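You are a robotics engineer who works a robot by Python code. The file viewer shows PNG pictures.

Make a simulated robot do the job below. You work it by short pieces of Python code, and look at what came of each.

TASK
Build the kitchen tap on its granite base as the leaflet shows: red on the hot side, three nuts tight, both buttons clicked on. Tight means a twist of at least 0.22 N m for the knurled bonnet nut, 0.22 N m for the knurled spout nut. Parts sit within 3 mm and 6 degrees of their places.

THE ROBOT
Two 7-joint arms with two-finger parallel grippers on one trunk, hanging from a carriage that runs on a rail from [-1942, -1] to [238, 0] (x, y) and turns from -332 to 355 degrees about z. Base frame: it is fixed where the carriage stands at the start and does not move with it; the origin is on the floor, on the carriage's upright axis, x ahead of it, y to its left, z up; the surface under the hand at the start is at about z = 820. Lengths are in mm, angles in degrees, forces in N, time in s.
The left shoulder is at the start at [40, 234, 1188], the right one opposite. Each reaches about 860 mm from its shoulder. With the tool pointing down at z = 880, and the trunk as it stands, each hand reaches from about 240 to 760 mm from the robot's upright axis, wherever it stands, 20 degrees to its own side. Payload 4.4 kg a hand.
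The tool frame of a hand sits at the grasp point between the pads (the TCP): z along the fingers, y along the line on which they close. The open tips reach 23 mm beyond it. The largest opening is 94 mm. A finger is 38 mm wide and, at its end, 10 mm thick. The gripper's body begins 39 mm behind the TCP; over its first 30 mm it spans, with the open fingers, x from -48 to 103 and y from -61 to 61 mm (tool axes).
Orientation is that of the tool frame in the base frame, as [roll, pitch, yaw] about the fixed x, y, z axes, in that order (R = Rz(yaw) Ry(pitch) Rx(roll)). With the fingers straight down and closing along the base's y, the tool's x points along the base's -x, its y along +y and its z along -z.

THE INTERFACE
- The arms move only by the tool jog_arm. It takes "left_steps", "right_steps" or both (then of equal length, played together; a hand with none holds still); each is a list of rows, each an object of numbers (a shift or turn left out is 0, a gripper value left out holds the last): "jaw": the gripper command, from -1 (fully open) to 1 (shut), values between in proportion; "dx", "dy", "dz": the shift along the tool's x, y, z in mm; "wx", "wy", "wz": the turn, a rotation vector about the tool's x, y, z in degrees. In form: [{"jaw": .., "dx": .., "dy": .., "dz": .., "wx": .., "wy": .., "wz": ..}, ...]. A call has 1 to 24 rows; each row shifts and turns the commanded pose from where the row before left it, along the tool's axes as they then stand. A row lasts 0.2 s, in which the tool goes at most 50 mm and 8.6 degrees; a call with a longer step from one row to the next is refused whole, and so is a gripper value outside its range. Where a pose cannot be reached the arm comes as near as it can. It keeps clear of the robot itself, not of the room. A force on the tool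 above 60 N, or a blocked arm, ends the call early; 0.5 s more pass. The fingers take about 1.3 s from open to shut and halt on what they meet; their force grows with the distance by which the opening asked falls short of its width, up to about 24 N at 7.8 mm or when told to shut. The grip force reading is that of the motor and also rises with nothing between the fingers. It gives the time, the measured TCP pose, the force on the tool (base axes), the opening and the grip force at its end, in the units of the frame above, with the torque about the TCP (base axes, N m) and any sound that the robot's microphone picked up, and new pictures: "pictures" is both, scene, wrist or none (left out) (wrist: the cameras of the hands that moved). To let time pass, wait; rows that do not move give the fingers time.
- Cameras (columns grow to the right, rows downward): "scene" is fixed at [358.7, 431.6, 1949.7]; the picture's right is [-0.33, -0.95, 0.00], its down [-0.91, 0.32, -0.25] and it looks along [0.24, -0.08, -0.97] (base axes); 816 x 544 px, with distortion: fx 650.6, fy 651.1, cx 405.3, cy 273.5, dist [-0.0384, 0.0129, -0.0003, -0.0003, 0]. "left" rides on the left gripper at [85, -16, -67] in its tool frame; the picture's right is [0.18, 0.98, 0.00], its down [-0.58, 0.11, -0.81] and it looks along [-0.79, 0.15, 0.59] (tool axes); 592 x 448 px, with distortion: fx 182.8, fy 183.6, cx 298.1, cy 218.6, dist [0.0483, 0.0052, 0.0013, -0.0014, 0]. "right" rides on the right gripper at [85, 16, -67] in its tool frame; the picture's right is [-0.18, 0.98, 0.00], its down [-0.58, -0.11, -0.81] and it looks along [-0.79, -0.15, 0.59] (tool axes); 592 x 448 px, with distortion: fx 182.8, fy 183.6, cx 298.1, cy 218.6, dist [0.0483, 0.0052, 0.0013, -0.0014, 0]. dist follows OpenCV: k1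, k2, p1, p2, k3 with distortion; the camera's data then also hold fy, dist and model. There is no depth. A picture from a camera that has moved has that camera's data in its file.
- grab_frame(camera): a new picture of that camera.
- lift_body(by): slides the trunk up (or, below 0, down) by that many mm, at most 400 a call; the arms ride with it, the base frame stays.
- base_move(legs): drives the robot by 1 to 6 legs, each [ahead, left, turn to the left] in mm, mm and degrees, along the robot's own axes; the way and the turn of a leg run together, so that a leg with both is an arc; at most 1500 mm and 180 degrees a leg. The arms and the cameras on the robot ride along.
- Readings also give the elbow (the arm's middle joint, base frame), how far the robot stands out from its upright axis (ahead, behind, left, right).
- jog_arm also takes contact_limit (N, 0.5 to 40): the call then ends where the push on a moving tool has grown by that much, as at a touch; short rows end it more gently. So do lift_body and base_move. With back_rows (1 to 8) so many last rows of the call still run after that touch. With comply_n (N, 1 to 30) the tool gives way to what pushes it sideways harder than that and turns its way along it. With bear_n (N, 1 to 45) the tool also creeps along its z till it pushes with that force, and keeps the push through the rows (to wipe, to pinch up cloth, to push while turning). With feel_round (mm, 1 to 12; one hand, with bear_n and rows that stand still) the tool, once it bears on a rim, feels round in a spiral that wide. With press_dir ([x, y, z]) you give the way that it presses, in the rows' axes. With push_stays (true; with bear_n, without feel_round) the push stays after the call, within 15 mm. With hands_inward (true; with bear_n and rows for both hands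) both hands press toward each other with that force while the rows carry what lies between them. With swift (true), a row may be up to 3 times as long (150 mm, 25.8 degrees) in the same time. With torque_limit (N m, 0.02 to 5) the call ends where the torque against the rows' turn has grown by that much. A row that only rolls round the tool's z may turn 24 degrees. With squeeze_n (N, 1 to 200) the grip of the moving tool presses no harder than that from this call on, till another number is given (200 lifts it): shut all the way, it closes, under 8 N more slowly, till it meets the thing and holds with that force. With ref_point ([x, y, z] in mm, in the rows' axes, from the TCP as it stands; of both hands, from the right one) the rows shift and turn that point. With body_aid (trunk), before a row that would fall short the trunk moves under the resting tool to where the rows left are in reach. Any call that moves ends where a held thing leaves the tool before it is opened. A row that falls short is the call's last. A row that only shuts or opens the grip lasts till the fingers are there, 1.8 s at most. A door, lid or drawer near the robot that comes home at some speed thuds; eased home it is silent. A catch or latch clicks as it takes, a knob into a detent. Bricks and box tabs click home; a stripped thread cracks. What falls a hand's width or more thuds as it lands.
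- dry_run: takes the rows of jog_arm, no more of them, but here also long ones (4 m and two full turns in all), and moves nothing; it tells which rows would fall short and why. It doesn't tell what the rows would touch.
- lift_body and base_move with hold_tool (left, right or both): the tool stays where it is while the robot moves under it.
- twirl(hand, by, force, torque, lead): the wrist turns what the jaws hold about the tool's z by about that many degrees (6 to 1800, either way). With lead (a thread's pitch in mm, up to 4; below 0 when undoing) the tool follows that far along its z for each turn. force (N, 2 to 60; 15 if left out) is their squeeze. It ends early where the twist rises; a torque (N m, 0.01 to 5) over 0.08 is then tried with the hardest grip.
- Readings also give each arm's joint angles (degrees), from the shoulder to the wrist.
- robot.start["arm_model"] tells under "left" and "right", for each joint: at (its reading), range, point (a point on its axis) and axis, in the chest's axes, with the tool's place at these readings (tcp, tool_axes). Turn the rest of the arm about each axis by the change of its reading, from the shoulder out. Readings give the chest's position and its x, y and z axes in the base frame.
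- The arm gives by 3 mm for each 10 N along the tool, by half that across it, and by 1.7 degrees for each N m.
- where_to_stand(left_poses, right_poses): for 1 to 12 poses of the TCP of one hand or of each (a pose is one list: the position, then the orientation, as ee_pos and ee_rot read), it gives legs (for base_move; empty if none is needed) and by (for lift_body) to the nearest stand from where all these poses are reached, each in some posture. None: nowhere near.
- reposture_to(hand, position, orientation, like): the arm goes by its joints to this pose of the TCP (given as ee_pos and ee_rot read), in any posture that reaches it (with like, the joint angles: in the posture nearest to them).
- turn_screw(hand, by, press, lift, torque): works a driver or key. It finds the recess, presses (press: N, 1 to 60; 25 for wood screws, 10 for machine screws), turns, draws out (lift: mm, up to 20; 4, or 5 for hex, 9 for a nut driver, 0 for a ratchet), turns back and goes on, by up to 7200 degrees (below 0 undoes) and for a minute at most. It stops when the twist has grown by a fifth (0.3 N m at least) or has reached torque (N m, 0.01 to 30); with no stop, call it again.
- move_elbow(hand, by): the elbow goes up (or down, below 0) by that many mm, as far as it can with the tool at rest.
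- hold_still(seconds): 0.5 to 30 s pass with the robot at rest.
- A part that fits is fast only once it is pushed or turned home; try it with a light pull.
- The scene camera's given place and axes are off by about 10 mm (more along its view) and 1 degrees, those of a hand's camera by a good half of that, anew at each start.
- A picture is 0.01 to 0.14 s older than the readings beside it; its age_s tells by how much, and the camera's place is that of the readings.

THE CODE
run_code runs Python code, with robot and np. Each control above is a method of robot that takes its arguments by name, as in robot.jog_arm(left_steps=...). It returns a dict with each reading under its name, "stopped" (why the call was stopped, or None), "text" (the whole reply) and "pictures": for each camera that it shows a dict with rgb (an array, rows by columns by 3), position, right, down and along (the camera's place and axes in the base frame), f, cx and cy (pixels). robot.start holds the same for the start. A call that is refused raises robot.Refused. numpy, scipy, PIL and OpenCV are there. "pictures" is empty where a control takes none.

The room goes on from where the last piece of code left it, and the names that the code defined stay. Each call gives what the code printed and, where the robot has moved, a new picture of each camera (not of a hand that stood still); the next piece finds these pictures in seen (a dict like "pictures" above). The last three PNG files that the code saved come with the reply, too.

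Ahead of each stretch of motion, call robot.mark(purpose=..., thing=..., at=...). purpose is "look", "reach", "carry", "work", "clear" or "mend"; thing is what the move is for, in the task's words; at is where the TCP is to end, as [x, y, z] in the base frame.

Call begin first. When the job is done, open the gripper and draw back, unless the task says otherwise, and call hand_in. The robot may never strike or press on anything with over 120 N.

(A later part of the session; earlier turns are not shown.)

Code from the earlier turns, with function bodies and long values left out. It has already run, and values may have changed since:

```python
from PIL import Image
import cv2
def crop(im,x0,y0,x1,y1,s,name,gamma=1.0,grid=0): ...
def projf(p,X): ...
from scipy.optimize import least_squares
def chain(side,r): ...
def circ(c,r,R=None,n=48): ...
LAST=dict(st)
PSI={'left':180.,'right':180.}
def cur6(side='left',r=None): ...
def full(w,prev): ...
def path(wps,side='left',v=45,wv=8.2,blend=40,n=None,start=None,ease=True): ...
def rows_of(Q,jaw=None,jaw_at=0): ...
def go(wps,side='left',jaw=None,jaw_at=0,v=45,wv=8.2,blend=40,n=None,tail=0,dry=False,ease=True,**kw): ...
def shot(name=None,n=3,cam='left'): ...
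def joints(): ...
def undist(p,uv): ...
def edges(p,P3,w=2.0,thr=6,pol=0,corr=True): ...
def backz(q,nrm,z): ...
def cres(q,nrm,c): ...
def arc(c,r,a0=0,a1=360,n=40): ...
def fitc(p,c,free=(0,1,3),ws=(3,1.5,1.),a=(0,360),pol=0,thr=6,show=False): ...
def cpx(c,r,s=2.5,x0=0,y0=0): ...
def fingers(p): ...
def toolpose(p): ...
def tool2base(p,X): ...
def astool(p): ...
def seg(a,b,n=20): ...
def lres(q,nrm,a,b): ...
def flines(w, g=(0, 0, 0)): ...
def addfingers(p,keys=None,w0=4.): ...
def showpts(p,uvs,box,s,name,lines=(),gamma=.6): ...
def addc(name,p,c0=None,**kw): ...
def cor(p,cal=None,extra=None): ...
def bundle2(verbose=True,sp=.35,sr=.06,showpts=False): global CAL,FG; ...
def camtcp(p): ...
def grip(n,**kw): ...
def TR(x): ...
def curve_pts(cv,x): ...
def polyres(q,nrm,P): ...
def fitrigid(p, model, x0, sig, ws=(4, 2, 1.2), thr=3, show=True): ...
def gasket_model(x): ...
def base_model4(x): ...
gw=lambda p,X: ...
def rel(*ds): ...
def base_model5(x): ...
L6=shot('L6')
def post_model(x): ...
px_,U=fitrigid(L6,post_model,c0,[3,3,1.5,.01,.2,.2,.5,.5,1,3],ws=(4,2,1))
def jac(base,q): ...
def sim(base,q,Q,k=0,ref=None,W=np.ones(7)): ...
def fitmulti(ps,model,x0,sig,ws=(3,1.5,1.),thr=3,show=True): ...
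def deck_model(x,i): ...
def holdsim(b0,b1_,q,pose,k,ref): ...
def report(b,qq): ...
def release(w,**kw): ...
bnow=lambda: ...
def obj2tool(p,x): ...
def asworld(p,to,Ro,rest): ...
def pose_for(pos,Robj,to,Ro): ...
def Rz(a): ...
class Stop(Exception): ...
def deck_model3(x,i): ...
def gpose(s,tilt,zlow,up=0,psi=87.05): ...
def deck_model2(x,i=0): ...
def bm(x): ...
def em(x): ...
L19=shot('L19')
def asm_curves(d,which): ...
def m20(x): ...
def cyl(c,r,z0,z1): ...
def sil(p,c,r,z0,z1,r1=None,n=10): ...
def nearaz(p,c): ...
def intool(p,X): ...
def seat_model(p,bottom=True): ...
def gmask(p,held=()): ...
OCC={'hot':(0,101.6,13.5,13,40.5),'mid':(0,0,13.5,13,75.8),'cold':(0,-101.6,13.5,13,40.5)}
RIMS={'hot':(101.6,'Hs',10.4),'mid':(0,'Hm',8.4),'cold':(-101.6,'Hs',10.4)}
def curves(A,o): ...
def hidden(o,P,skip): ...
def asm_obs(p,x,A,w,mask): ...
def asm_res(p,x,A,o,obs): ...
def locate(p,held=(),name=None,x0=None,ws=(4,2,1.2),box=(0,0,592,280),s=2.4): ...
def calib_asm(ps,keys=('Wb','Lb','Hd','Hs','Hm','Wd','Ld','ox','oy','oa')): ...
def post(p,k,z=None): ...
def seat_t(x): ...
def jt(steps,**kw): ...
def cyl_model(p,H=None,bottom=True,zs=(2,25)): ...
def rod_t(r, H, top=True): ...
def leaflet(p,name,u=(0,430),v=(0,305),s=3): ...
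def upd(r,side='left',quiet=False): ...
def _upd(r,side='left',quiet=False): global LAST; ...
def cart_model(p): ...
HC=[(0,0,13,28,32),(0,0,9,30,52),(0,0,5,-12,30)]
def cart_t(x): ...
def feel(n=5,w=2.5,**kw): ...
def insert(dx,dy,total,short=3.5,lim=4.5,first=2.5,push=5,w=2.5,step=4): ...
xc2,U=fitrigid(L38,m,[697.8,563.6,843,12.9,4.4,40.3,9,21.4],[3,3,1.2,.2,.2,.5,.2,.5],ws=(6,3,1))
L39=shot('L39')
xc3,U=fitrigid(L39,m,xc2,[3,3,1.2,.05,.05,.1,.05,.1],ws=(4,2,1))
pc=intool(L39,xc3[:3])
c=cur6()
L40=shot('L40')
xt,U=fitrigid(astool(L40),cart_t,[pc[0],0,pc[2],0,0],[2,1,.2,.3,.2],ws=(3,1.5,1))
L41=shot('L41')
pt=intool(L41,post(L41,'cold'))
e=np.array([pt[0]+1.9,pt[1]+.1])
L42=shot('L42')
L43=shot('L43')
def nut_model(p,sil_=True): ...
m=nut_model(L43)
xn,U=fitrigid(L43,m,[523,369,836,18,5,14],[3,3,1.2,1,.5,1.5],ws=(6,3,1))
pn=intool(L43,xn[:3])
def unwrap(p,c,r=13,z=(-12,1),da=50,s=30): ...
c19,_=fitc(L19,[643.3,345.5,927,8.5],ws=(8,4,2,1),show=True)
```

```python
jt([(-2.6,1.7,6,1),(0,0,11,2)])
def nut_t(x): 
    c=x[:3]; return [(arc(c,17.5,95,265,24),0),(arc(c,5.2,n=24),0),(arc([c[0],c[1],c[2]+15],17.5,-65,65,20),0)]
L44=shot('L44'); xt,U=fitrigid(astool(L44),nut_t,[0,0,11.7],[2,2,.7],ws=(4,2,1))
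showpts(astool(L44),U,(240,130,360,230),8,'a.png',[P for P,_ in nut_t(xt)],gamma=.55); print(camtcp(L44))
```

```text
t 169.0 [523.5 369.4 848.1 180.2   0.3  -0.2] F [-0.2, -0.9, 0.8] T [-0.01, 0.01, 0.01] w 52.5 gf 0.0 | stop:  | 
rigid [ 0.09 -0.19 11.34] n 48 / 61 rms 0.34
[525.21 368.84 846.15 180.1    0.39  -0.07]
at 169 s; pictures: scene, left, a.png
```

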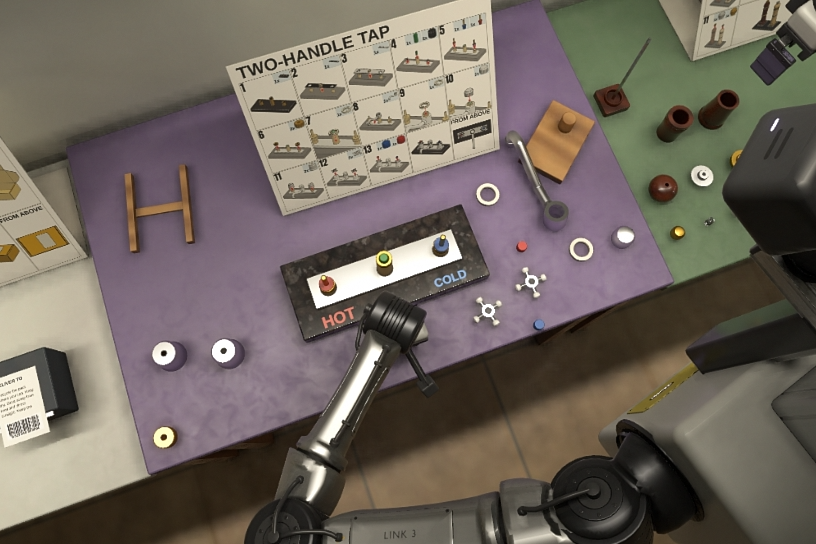

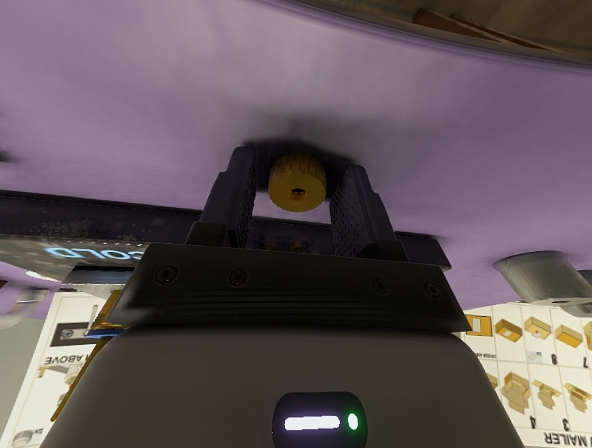

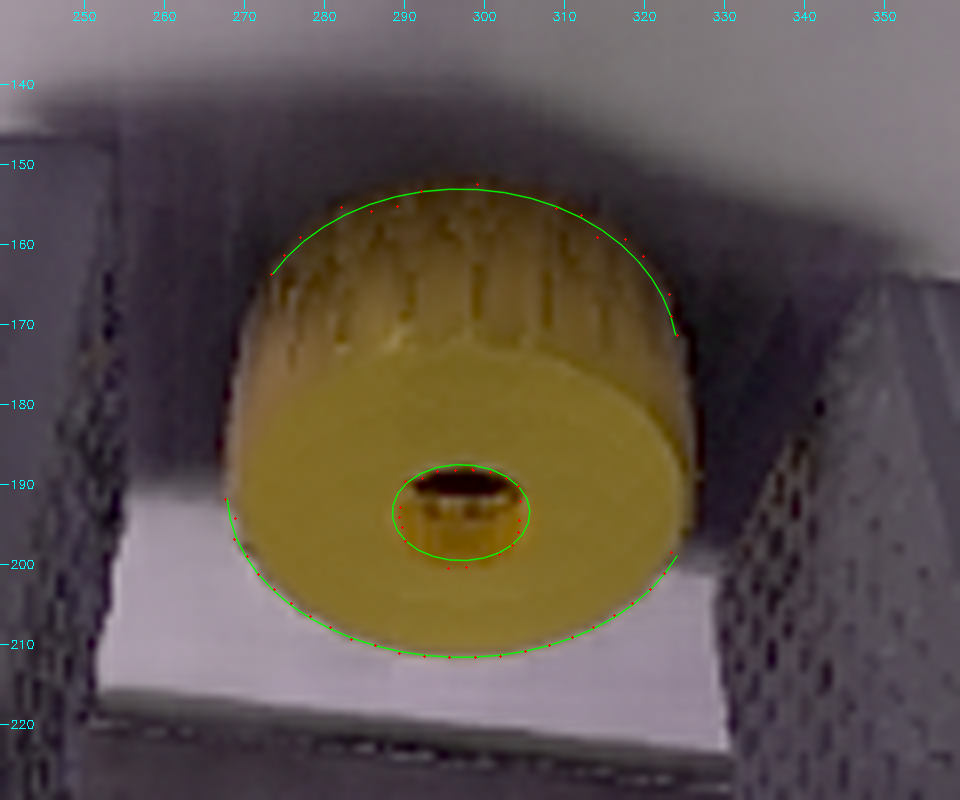

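```python
grip(20)
robot.mark(purpose='carry',thing='bonnet nut',at=[643.5,243.5,915])
c=cur6()
go([(c[0],c[1]-3,935,180),(610,275,990,180),(643.5,243.5,990,180),(643.5,243.5,967,180)],v=38,blend=[30,30,10]); joints()
RIMS.pop('cold',None); OCC['cold']=(0,-101.6,13.5,13,43.5); OCC['colds']=(0,-101.6,4.5,43,84)
HN=[(0,0,18,11,27)]
L45=shot('L45'); locate(L45,HN,'a.png'); pt=intool(L45,post(L45,'cold')); print('post in tool',pt,'stem top',intool(L45,post(L45,'cold',83.6)))
def nut_t(x): 
    c=x[:3]; return [(arc(c,17.5,125,235,24),0),(arc(c,5.2,n=24),0),(arc([c[0],c[1],c[2]+x[3]],17.5,-55,55,20),0)]
xt,U=fitrigid(astool(L45),nut_t,[0,0,11.3,15],[2,2,.3,1],ws=(3,2,1))
showpts(astool(L45),U,(250,100,350,225),8,'b.png',[P for P,_ in nut_t(xt)]+[circ(intool(L45,post(L45,'cold',z)),r) for z,r in((43.4,12.8),(43.4,4.4),(83.6,4.4))],gamma=.55)
```

```text
t 170.3 [522.5 368.9 847.3 180.2   0.3  -0.2] F [0.3, -1.0, 0.5] T [-0.03, 0.0, -0.01] w 34.8 gf 19.3 | stop:  | 
t 172.8 [643.8 244.9 969.3 180.1  -0.1   0.3] F [0.6, -0.5, 0.2] T [0.01, 0.03, 0.01] w 34.5 gf 19.0 | stop:  | 
[69.4, 36.4, -73.5, 114.2, 76.5, -99.9, 59.4] elbow [452.6, 505.9, 1078.6] chest [234.2, 1.4, 1183.6] [237.6, -1.2, 14.8]
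asm [642.89 344.19 851.5    0.14  -0.01  -0.07] n 200 / 204 rms 0.28
post in tool [ 0.24 -0.06 76.67] stem top [ 0.2  -0.29 33.45]
rigid [-1.16  0.11 11.37 16.65] n 64 / 71 rms 0.29
at 173 s; pictures: scene, left, a.png, b.png
```

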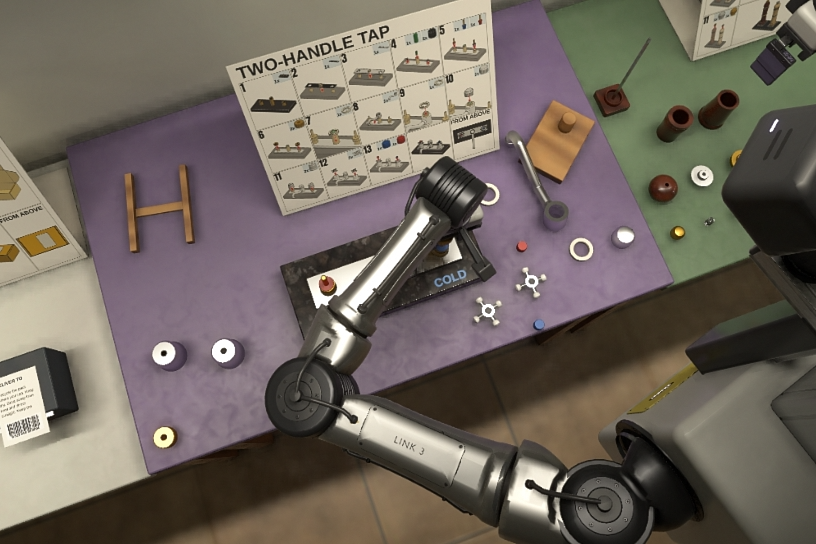

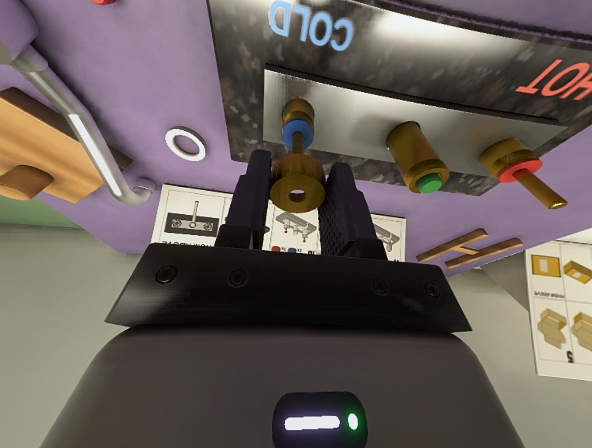

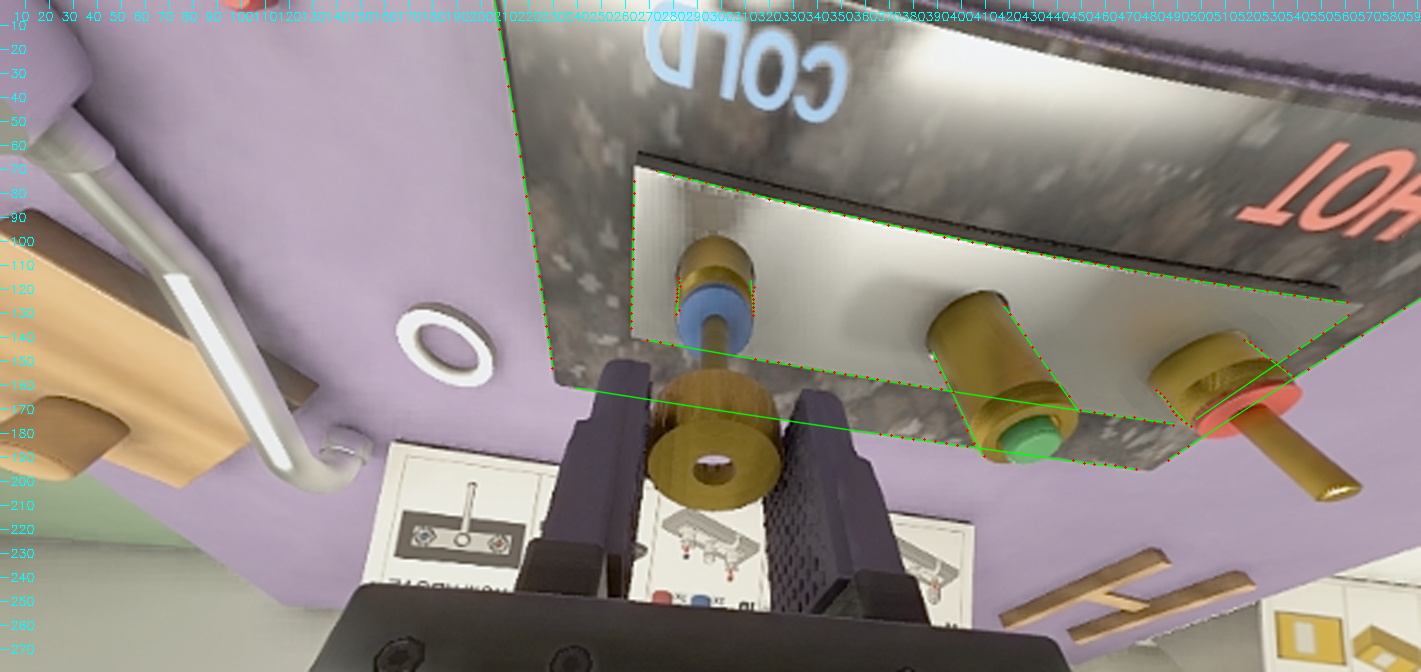

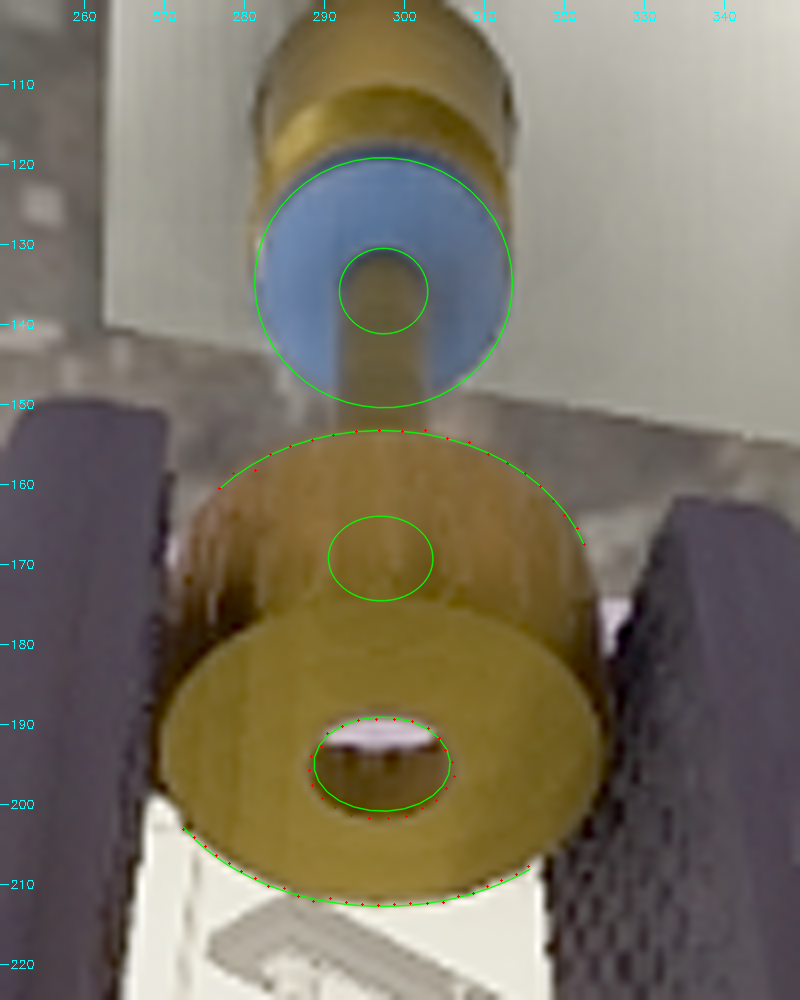

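```python
z0=cur6()[2]; jt([(.4,-.35,4,1),(0,0,52,12)],contact_limit=8); print('went',z0-cur6()[2])
L46=shot('L46'); locate(L46,HN); print('post in tool',intool(L46,post(L46,'cold')))
xt,U=fitrigid(astool(L46),nut_t,[0,0,10.2,16],[2,2,.3,1],ws=(3,2,1))
crop(L46,240,110,360,250,7,'a.png',.5,10)
```

```text
t 176.2 [643.4 243.5 914.  180.1  -0.    0.3] F [0.0, -0.7, 1.0] T [-0.02, 0.02, -0.02] w 34.5 gf 18.7 | stop: stopped in row 13 (left hand): the force on the tool changed by as much as was asked | 
went 55.299999999999955
asm [643.4  344.55 852.65   0.02  -0.08   0.14] n 133 / 134 rms 0.28
post in tool [-0.31 -0.19 23.76]
rigid [-1.93  0.3  12.08 17.17] n 54 / 55 rms 0.23
at 176 s; pictures: scene, left, a.png
```

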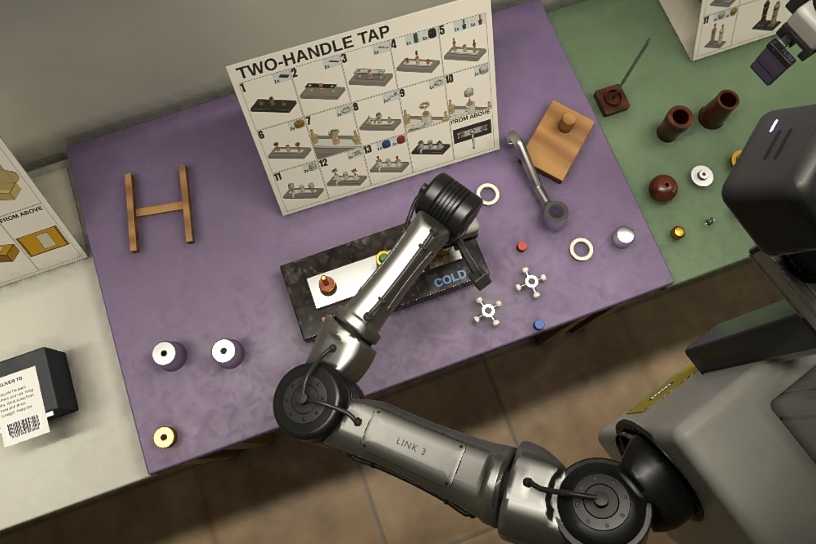

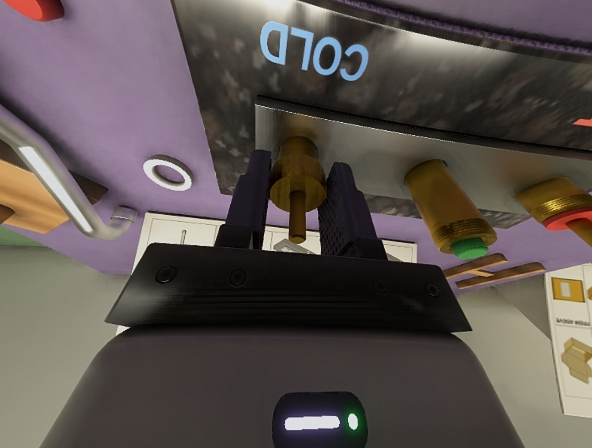

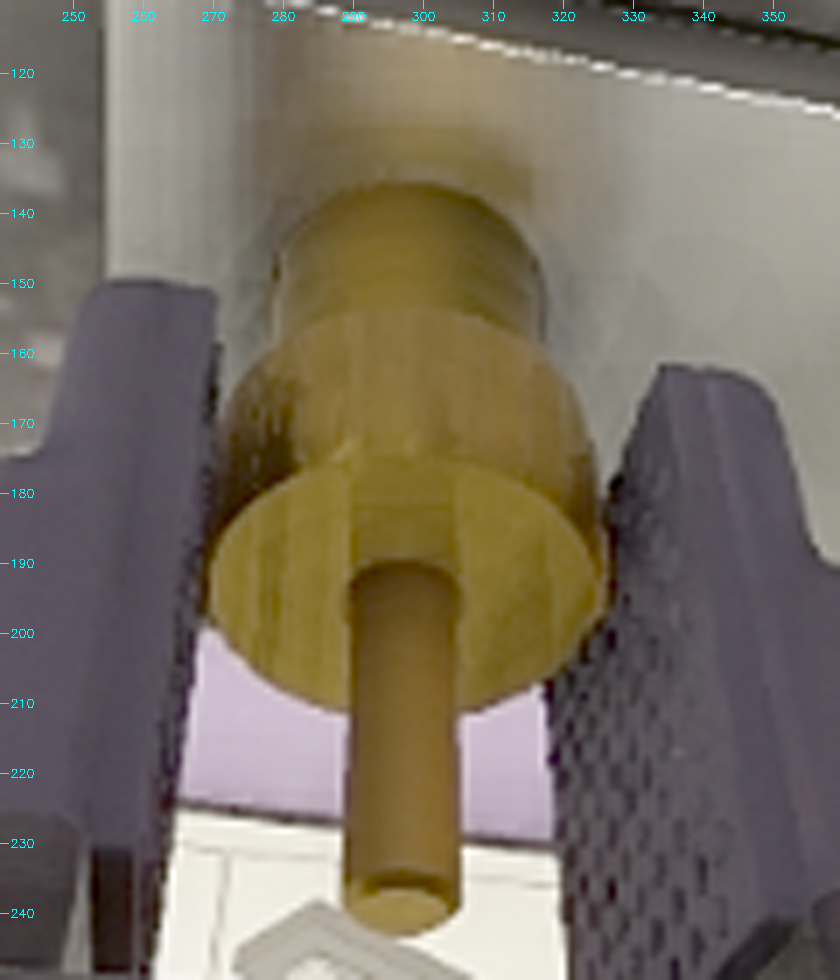

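```python
robot.mark(purpose='work',thing='bonnet nut, cold side',at=[643.4,243.5,910])
r=robot.twirl(hand='left',by=1800,force=15,torque=0.35,lead=1.5); _upd(r); joints(); print(r['text'])
L47=shot('L47'); locate(L47); print('post in tool',intool(L47,post(L47,'cold')))
crop(L47,220,100,380,250,6,'a.png',.5,10)
```

```text
t 237.1 [642.8 244.3 909.8 329.7  -0.2   0. ] F [0.2, -0.4, -0.1] T [0.01, -0.04, 0.03] w 52.8 gf 0.1 | stop:  | fingers rolled: 1110.0 ; strokes: 7
[67.3, 36.6, -80.4, 111.9, 71.7, -92.8, -152.0] elbow [447.8, 504.7, 1067.7] chest [234.2, 1.4, 1183.7] [237.6, -1.2, 14.8]
t: 237.1
left_ee_pos: [642.8, 244.3, 909.8]
left_ee_rot: [180.0, 0.2, -30.3]
left_force: [0.2, -0.4, -0.1]
left_mean force: [-0.07, -0.09, -0.08]
left_wrist_torque: [0.01, -0.04, 0.03]
left_grip_width: 52.8
left_gripper_force: 0.1
left_joint angles: [67.3, 36.6, -80.4, 111.9, 71.7, -92.8, -152.0]
left_elbow: [447.8, 504.7, 1067.7]
right_ee_pos: [670.2, -276.2, 1165.1]
right_ee_rot: [-180.0, 0.1, -165.1]
right_force: [0.2, -0.8, 0.5]
right_mean force: [0.09, -0.12, -0.2]
right_wrist_torque: [0.0, 0.0, 0.0]
right_grip_width: 94.0
right_gripper_force: 0.1
right_joint angles: [102.9, 79.4, -76.8, 126.8, -71.9, 108.9, -129.3]
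right_elbow: [515.5, -542.7, 1212.0]
trunk travel left (down, up): [-321.0, 449.0]
robot x, y, heading: [237.6, -1.2, 14.8]
stands out: [560.0, 94.0, 503.0, 670.0]
chest position: [234.2, 1.4, 1183.7]
chest axes: [[0.9661, 0.2583, 0.0], [-0.2583, 0.9661, 0.0], [0.0, 0.0, 1.0]]
fingers rolled: 1110.0
strokes: 7
asm [643.32 344.05 850.92  -0.13   0.01   0.21] n 153 / 160 rms 0.31
post in tool [-0.64  0.41 18.53]
at 237 s; pictures: scene, left, a.png
```

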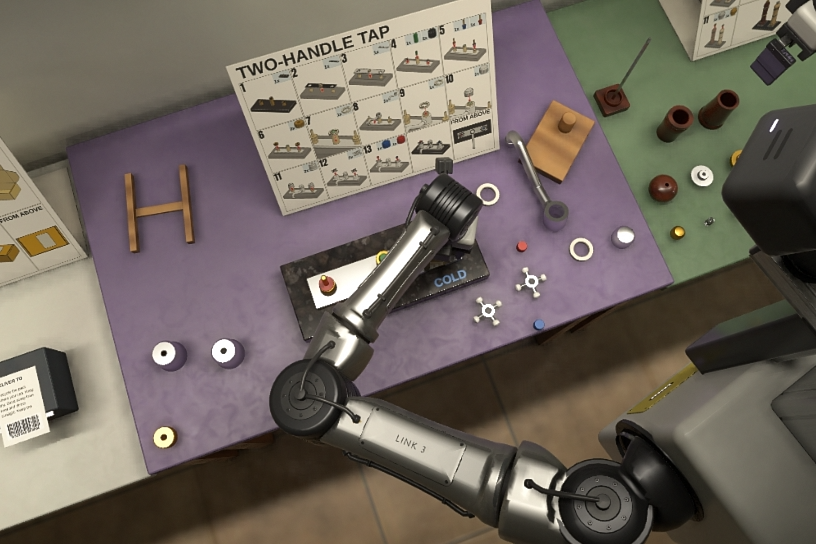

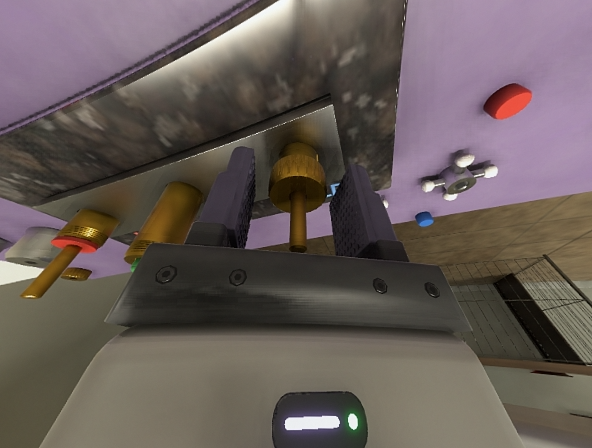

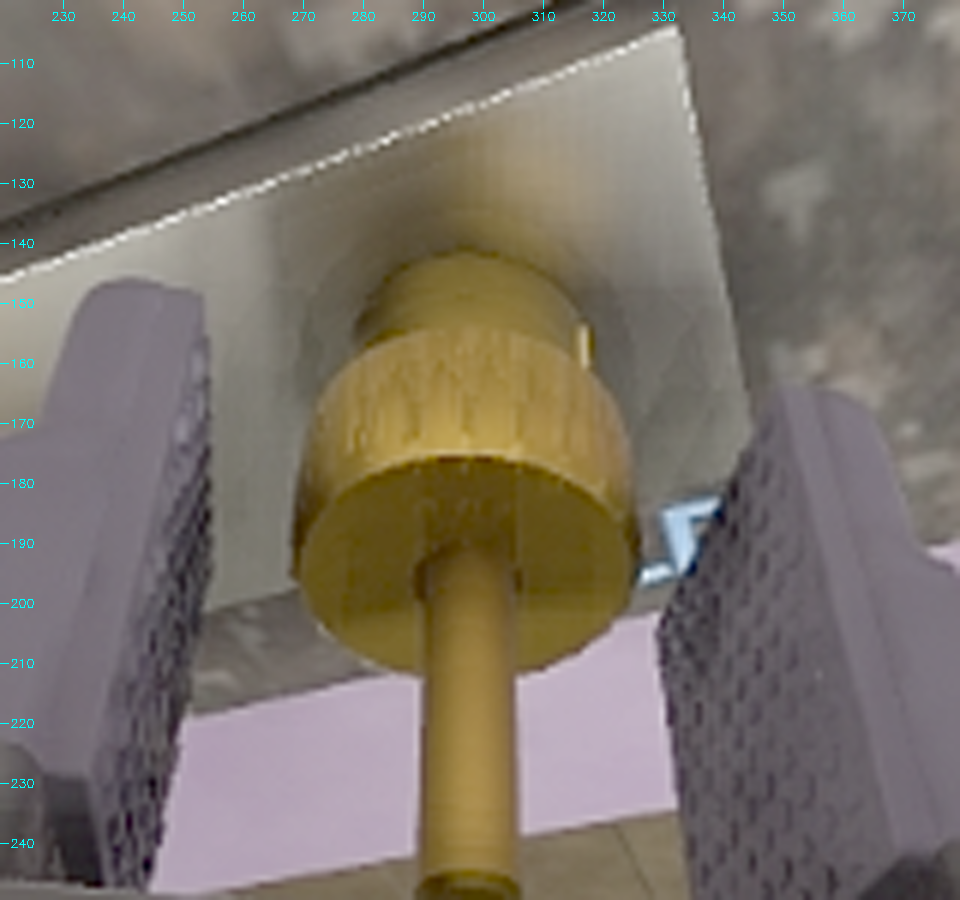

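```python
def fixpsi():
    q=LAST['left_joint angles']; P=chain('left',LAST); f=P[5]-P[3]; az=np.degrees(np.arctan2(f[1],f[0])); PSI['left']=180+az+q[6]; PSI['left']=cur6()[3]
def tw(by,torque=.35):
    r=robot.twirl(hand='left',by=by,force=15,torque=torque,lead=1.5)
    global LAST
    LAST=r; fixpsi(); _upd(r); print(r['left_joint angles']); return r
fixpsi(); print(PSI)
r=tw(1080)
L48=shot('L48'); locate(L48); print('post in tool',intool(L48,post(L48,'cold')))
crop(L48,220,100,380,250,6,'a.png',.5,10)
```

```text
{'left': np.float64(-30.299999999999997), 'right': np.float64(180.10000000000002)}
t 274.1 [642.8 244.6 909.4  50.5  -0.1   0. ] F [0.4, -0.5, 0.4] T [0.0, 0.03, -0.03] w 53.1 gf 0.0 | stop: the twist at the wrist rose to the torque asked for | fingers rolled: 271.0 ; strokes: 4 ; stopped: the twist at the wrist rose to the torque asked for
[59.9, 35.2, -71.0, 111.9, 67.6, -99.1, -73.7]
asm [643.59 345.17 851.67   0.05  -0.43  -0.05] n 86 / 89 rms 0.31
post in tool [-0.73 -0.63 17.6 ]
at 274 s; pictures: scene, left, a.png
```

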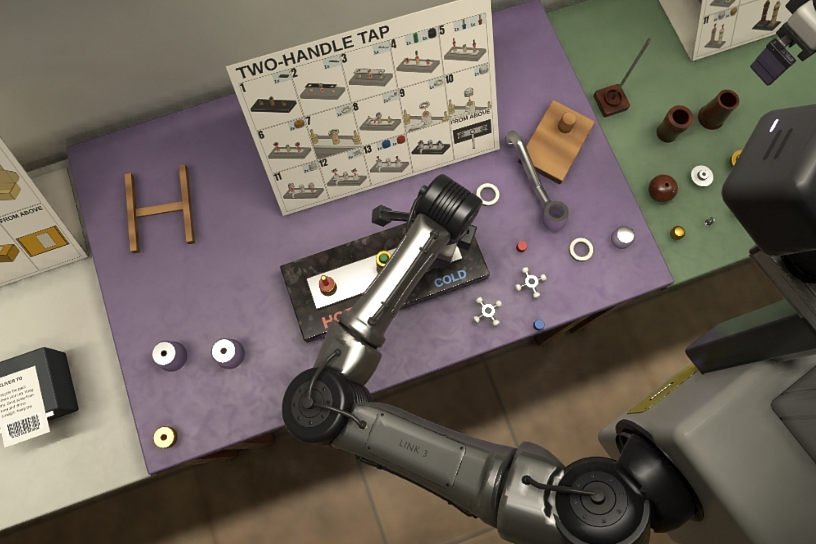

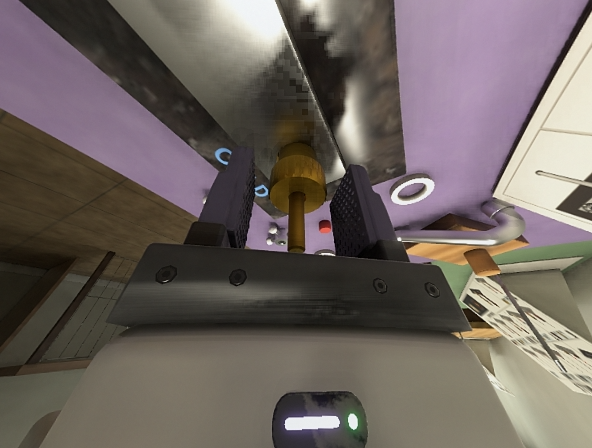

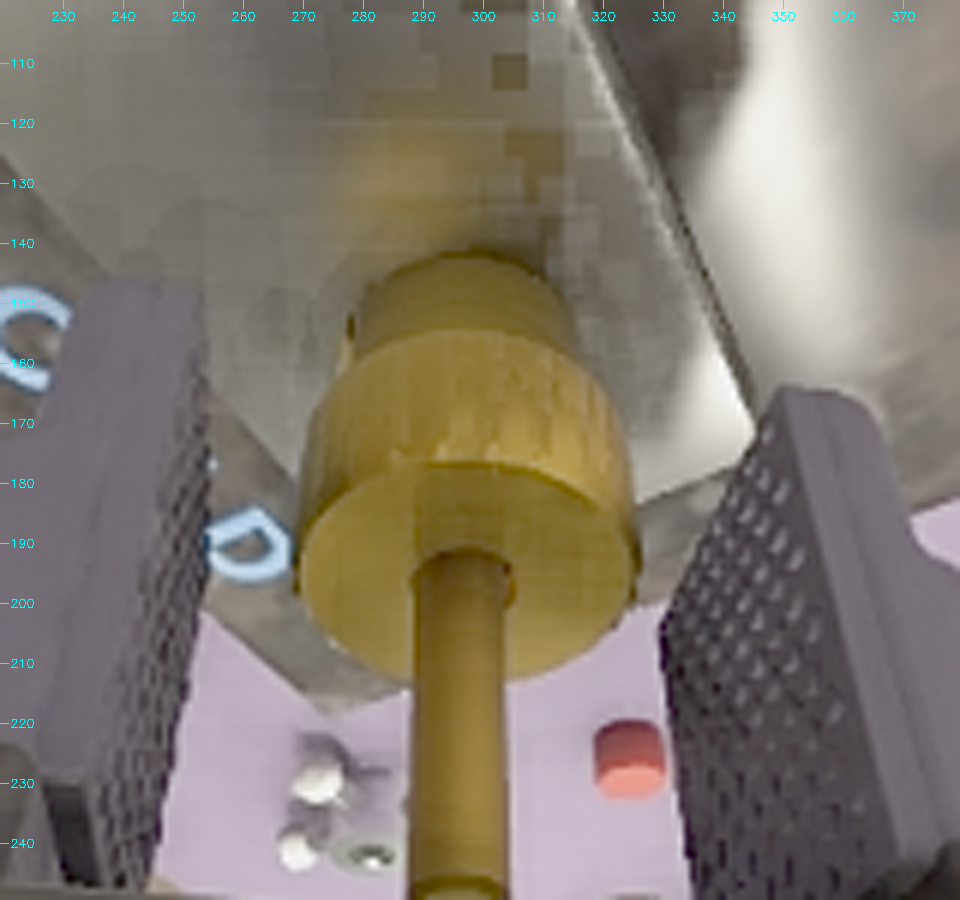

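```python
robot.mark(purpose='clear',thing='bonnet nut, cold side',at=[643,244,985])
robot.mark(purpose='reach',thing='second bonnet nut',at=[502,783.5,847])
go([(642.8,244.5,990,58),(515,750,960,175),(502,783.5,915,180),(502,783.5,866,180)],v=48,blend=[20,50,15]); joints()
L49=shot('L49'); S49=shot('S49',5,'scene')
def nut_w(p):
    def m(x):
        c=x[:3]; a=nearaz(p,c); return [(arc(c,17.4,a+95,a+265,24),0),(arc(c,5.3,n=24),0),(arc([c[0],c[1],c[2]-16],17.5,a-70,a+70,20),0)]
    return m
m=nut_w(L49); xn,U=fitrigid(L49,m,[502,783.5,837.5],[3,3,.8],ws=(7,3,1)); pn=intool(L49,xn[:3]); print(pn)
showpts(L49,U,(240,110,360,220),7,'a.png',[P for P,_ in m(xn)],gamma=.6)
crop(S49,305,215,465,305,8,'b.png',.7,10)
```

```text
t 278.5 [503.  783.5 864.  180.   -0.1   0.3] F [-0.3, -0.5, 0.0] T [0.01, -0.03, -0.01] w 53.1 gf 0.1 | stop:  | 
[52.3, 71.3, -63.2, 59.1, 85.3, -76.2, -29.4] elbow [243.3, 604.3, 1105.9] chest [234.3, -0.6, 1185.3] [237.6, -1.2, 14.8]
rigid [506.78 785.17 832.58] n 56 / 61 rms 0.38
[-2.01  1.19 32.35]
at 279 s; pictures: scene, left, a.png, b.png
```

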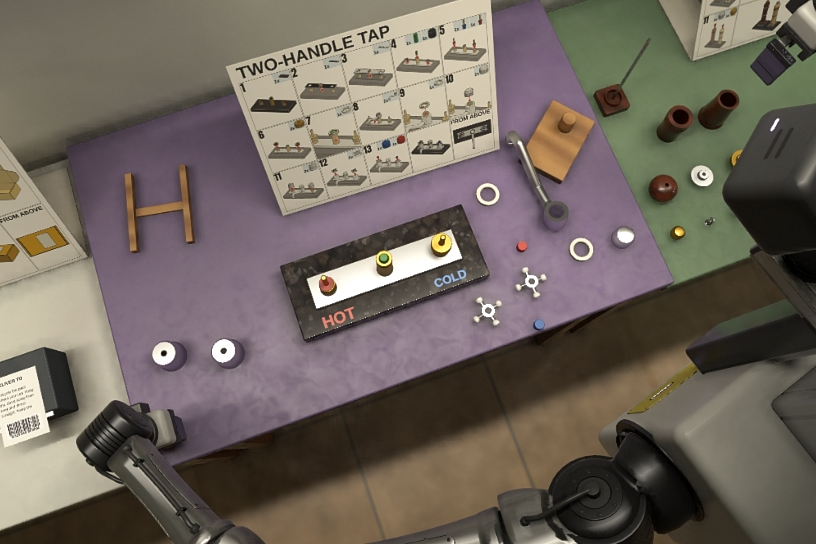

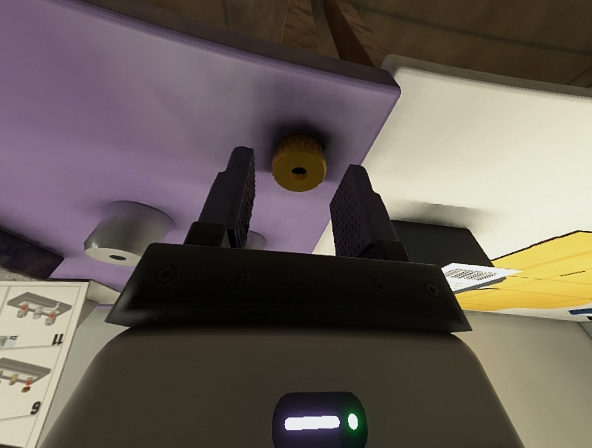

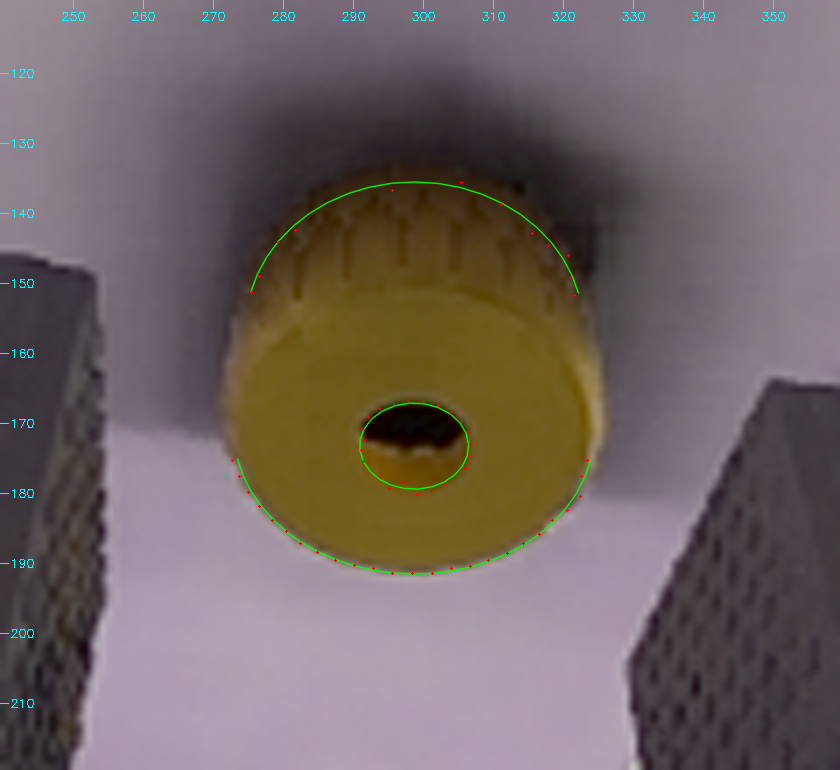

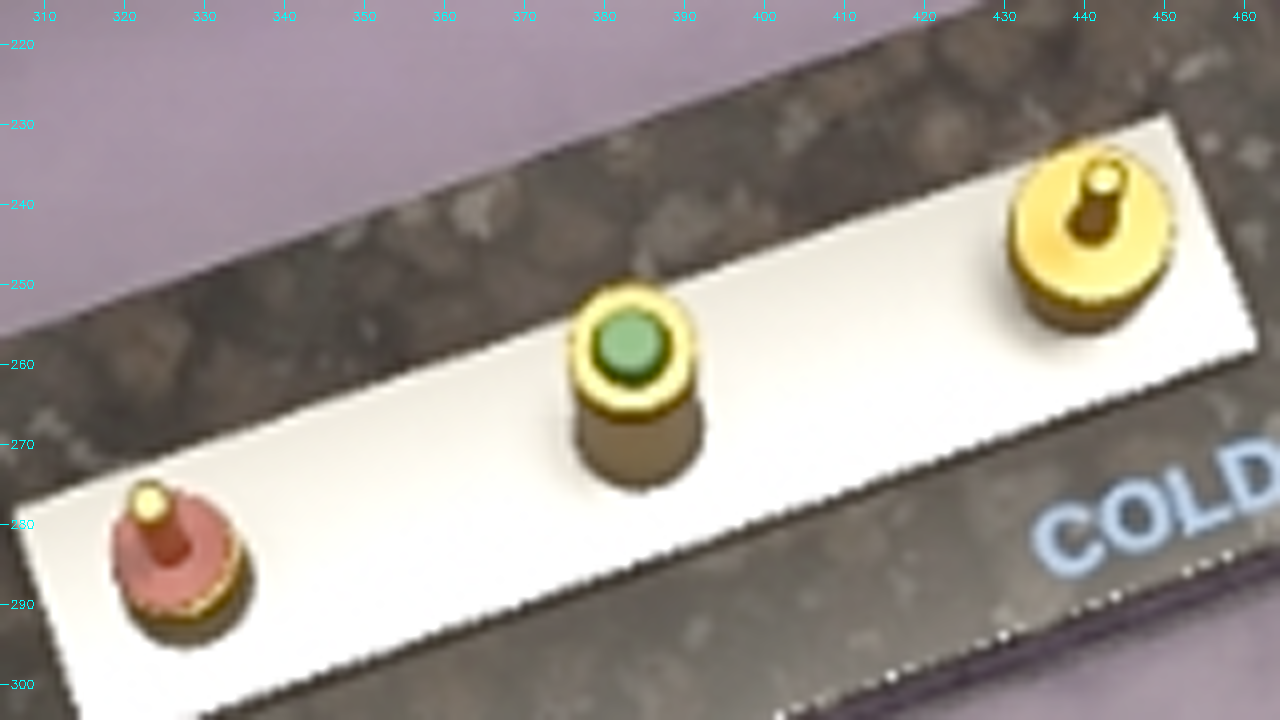

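```python
def cau(r,c): return np.sign(r)*c*np.sqrt(np.log1p((r/c)**2))
def fitrigid(p,model,x0,sig,ws=(4,2,1.2),thr=3,show=True):
    q=cor(p); x=np.array(x0,float); x0=x.copy(); sig=np.array(sig,float)
    for w in ws:
        U=[edges(p,P,w,thr,pol) for P,pol in model(x)]; N=[undist(p,u) if len(u) else None for u in U]
        g=lambda x: np.concatenate([polyres(q,n,P) for n,(P,_) in zip(N,model(x)) if n is not None])
        x=least_squares(lambda x:np.r_[cau(g(x),.45)/.8,(x-x0)/sig],x).x
    r=g(x); ok=np.abs(r)<.8
    if show: print('rigid',x,'n',ok.sum(),'/',len(r),'rms %.2f'%np.sqrt((r[ok]**2).mean()))
    return x,U
def nut_w(p):
    def m(x):
        c=x[:3]; a=nearaz(p,c); return [(arc([c[0],c[1],c[2]-.5],x[3],a+95,a+265,24),0),(arc(c,5.4,n=24),0),(arc(c,x[3]-.5,a-60,a+60,20),0)]
    return m
m=nut_w(L49); xn,U=fitrigid(L49,m,[503,784.5,837.7,17.5],[3,3,.5,.3],ws=(3,2,1)); pn=intool(L49,xn[:3]); print(pn)
jt([(pn[0]*.9,pn[1]*.9,6,1),(0,0,pn[2]-10.3-6,2)])
def nut_t(x): 
    c=x[:3]; return [(arc([c[0],c[1],c[2]+.5],x[3],125,235,24),0),(arc(c,5.4,n=24),0),(arc(c,x[3]-.5,-55,55,20),0)]
L50=shot('L50'); xt,U=fitrigid(astool(L50),nut_t,[0,0,10.3,17.5],[2,2,.5,.2],ws=(4,2,1))
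showpts(astool(L50),U,(240,130,360,230),8,'a.png',[P for P,_ in nut_t(xt)],gamma=.55); print(camtcp(L50))
_=fitrigid(astool(L45),nut_t,[0,0,10.3,17.5],[2,2,.5,.2],ws=(4,2,1))
```

```text
rigid [502.85 784.42 837.41  17.02] n 64 / 68 rms 0.24
[ 1.9   0.41 27.51]
t 279.5 [501.5 782.6 848.4 180.   -0.1   0.3] F [-0.3, -0.3, -0.1] T [0.0, -0.02, -0.02] w 53.1 gf 0.1 | stop:  | 
rigid [-0.53  0.61 10.93 17.05] n 70 / 71 rms 0.23
[501.62 783.16 847.44 180.02  -0.02   0.31]
rigid [-0.84 -0.03 10.49 17.27] n 68 / 69 rms 0.20
at 280 s; pictures: scene, left, a.png
```

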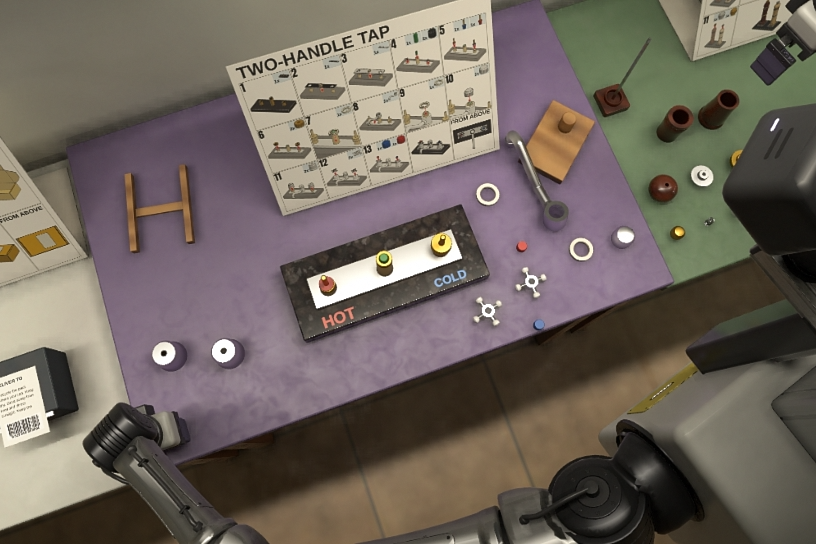

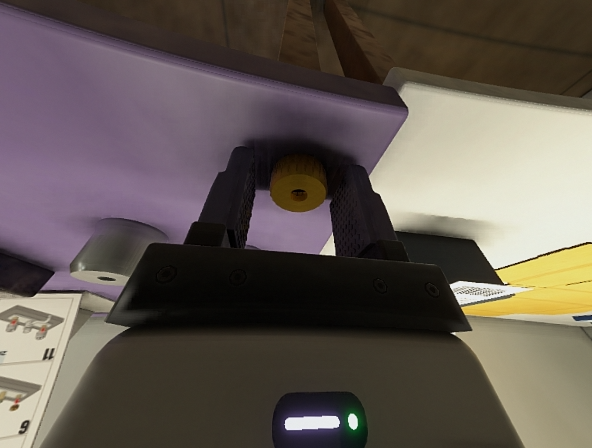

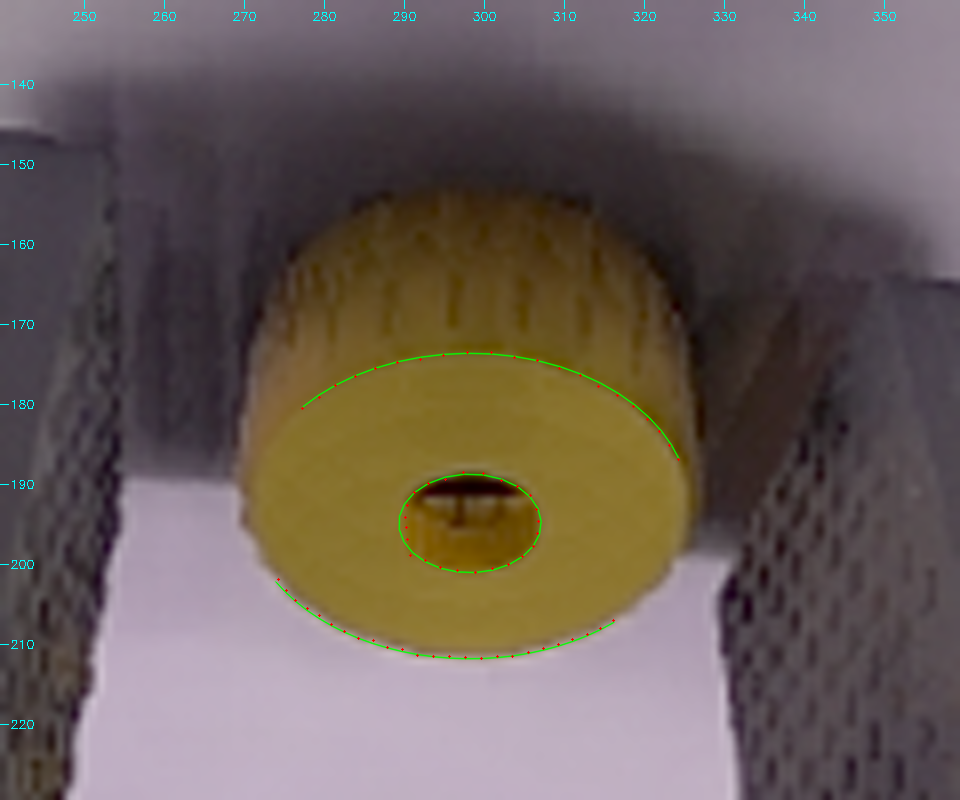

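```python
grip(20)
robot.mark(purpose='carry',thing='second bonnet nut',at=[643.5,446.5,915])
c=cur6()
go([(c[0]+3,c[1]-5,945,180),(630,485,992,180),(643.5,446.5,990,180),(643.5,446.5,967,180)],v=42,blend=[35,30,10]); joints()
OCC['coldn']=(0,-101.6,18,31,48); SILS=['hot','mid']
L51=shot('L51'); locate(L51,HN,'a.png'); pt=intool(L51,post(L51,'hot')); ps=intool(L51,post(L51,'hot',83.6)); print('post in tool',pt,'stem top',ps)
xt,U=fitrigid(astool(L51),nut_t,[0,0,10.5,17.2],[2,2,.3,.2],ws=(3,2,1))
showpts(astool(L51),U,(250,100,350,225),8,'b.png',[P for P,_ in nut_t(xt)]+[circ(intool(L51,post(L51,'hot',z)),r) for z,r in((43.4,12.8),(43.4,4.4),(83.6,4.4))],gamma=.55)
e=(pt+ps)[:2]/2-[-.3,0]; print(e)
if np.linalg.norm(e)>1.2:
    jt([(e[0],e[1],5,1),(0,0,8,2)],contact_limit=6)
    L52=shot('L52'); locate(L52,HN); pt=intool(L52,post(L52,'hot')); ps=intool(L52,post(L52,'hot',83.6)); e=(pt+ps)[:2]/2-[-.3,0]; print(pt,e)
if np.linalg.norm(e)<=1.5:
    tot=pt[2]-23.7+3; z0=cur6()[2]; jt([(e[0]*.9,e[1]*.9,3,1),(0,0,tot-3,int(tot/4.3))],contact_limit=8); print('went',z0-cur6()[2])
    L53=shot('L53'); locate(L53,HN); print('post in tool',intool(L53,post(L53,'hot')))
    crop(L53,240,110,360,250,6,'c.png',.5,10)
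```

```text
t 280.9 [500.4 784.4 848.3 180.   -0.1   0.3] F [-0.6, 0.2, 0.7] T [-0.02, 0.02, 0.05] w 34.6 gf 18.7 | stop:  | 
t 283.9 [643.2 444.5 966.5 180.1  -0.   -0.2] F [0.0, 1.0, -0.2] T [-0.02, 0.01, -0.01] w 34.6 gf 18.7 | stop:  | 
[64.2, 55.7, -64.2, 104.0, 77.0, -97.3, 29.4] elbow [346.9, 575.3, 1092.5] chest [234.6, 0.3, 1184.4] [237.5, -1.2, 14.8]
asm [643.73 346.42 850.63  -0.02  -0.01  -0.07] n 155 / 157 rms 0.29
post in tool [-1.05  2.06 74.23] stem top [-0.93  2.24 31.  ]
rigid [ 0.28 -0.39 10.7  16.82] n 68 / 70 rms 0.22
[-0.69  2.15]
t 284.9 [645.  445.3 953.4 180.   -0.   -0.2] F [-0.6, 0.2, 0.8] T [0.02, 0.0, -0.01] w 34.6 gf 18.6 | stop:  | 
asm [644.8  345.51 852.15   0.03   0.03  -0.01] n 139 / 142 rms 0.29
[ 1.42  0.99 61.15] [1.71 1.08]
at 285 s; pictures: scene, left, a.png, b.png
```

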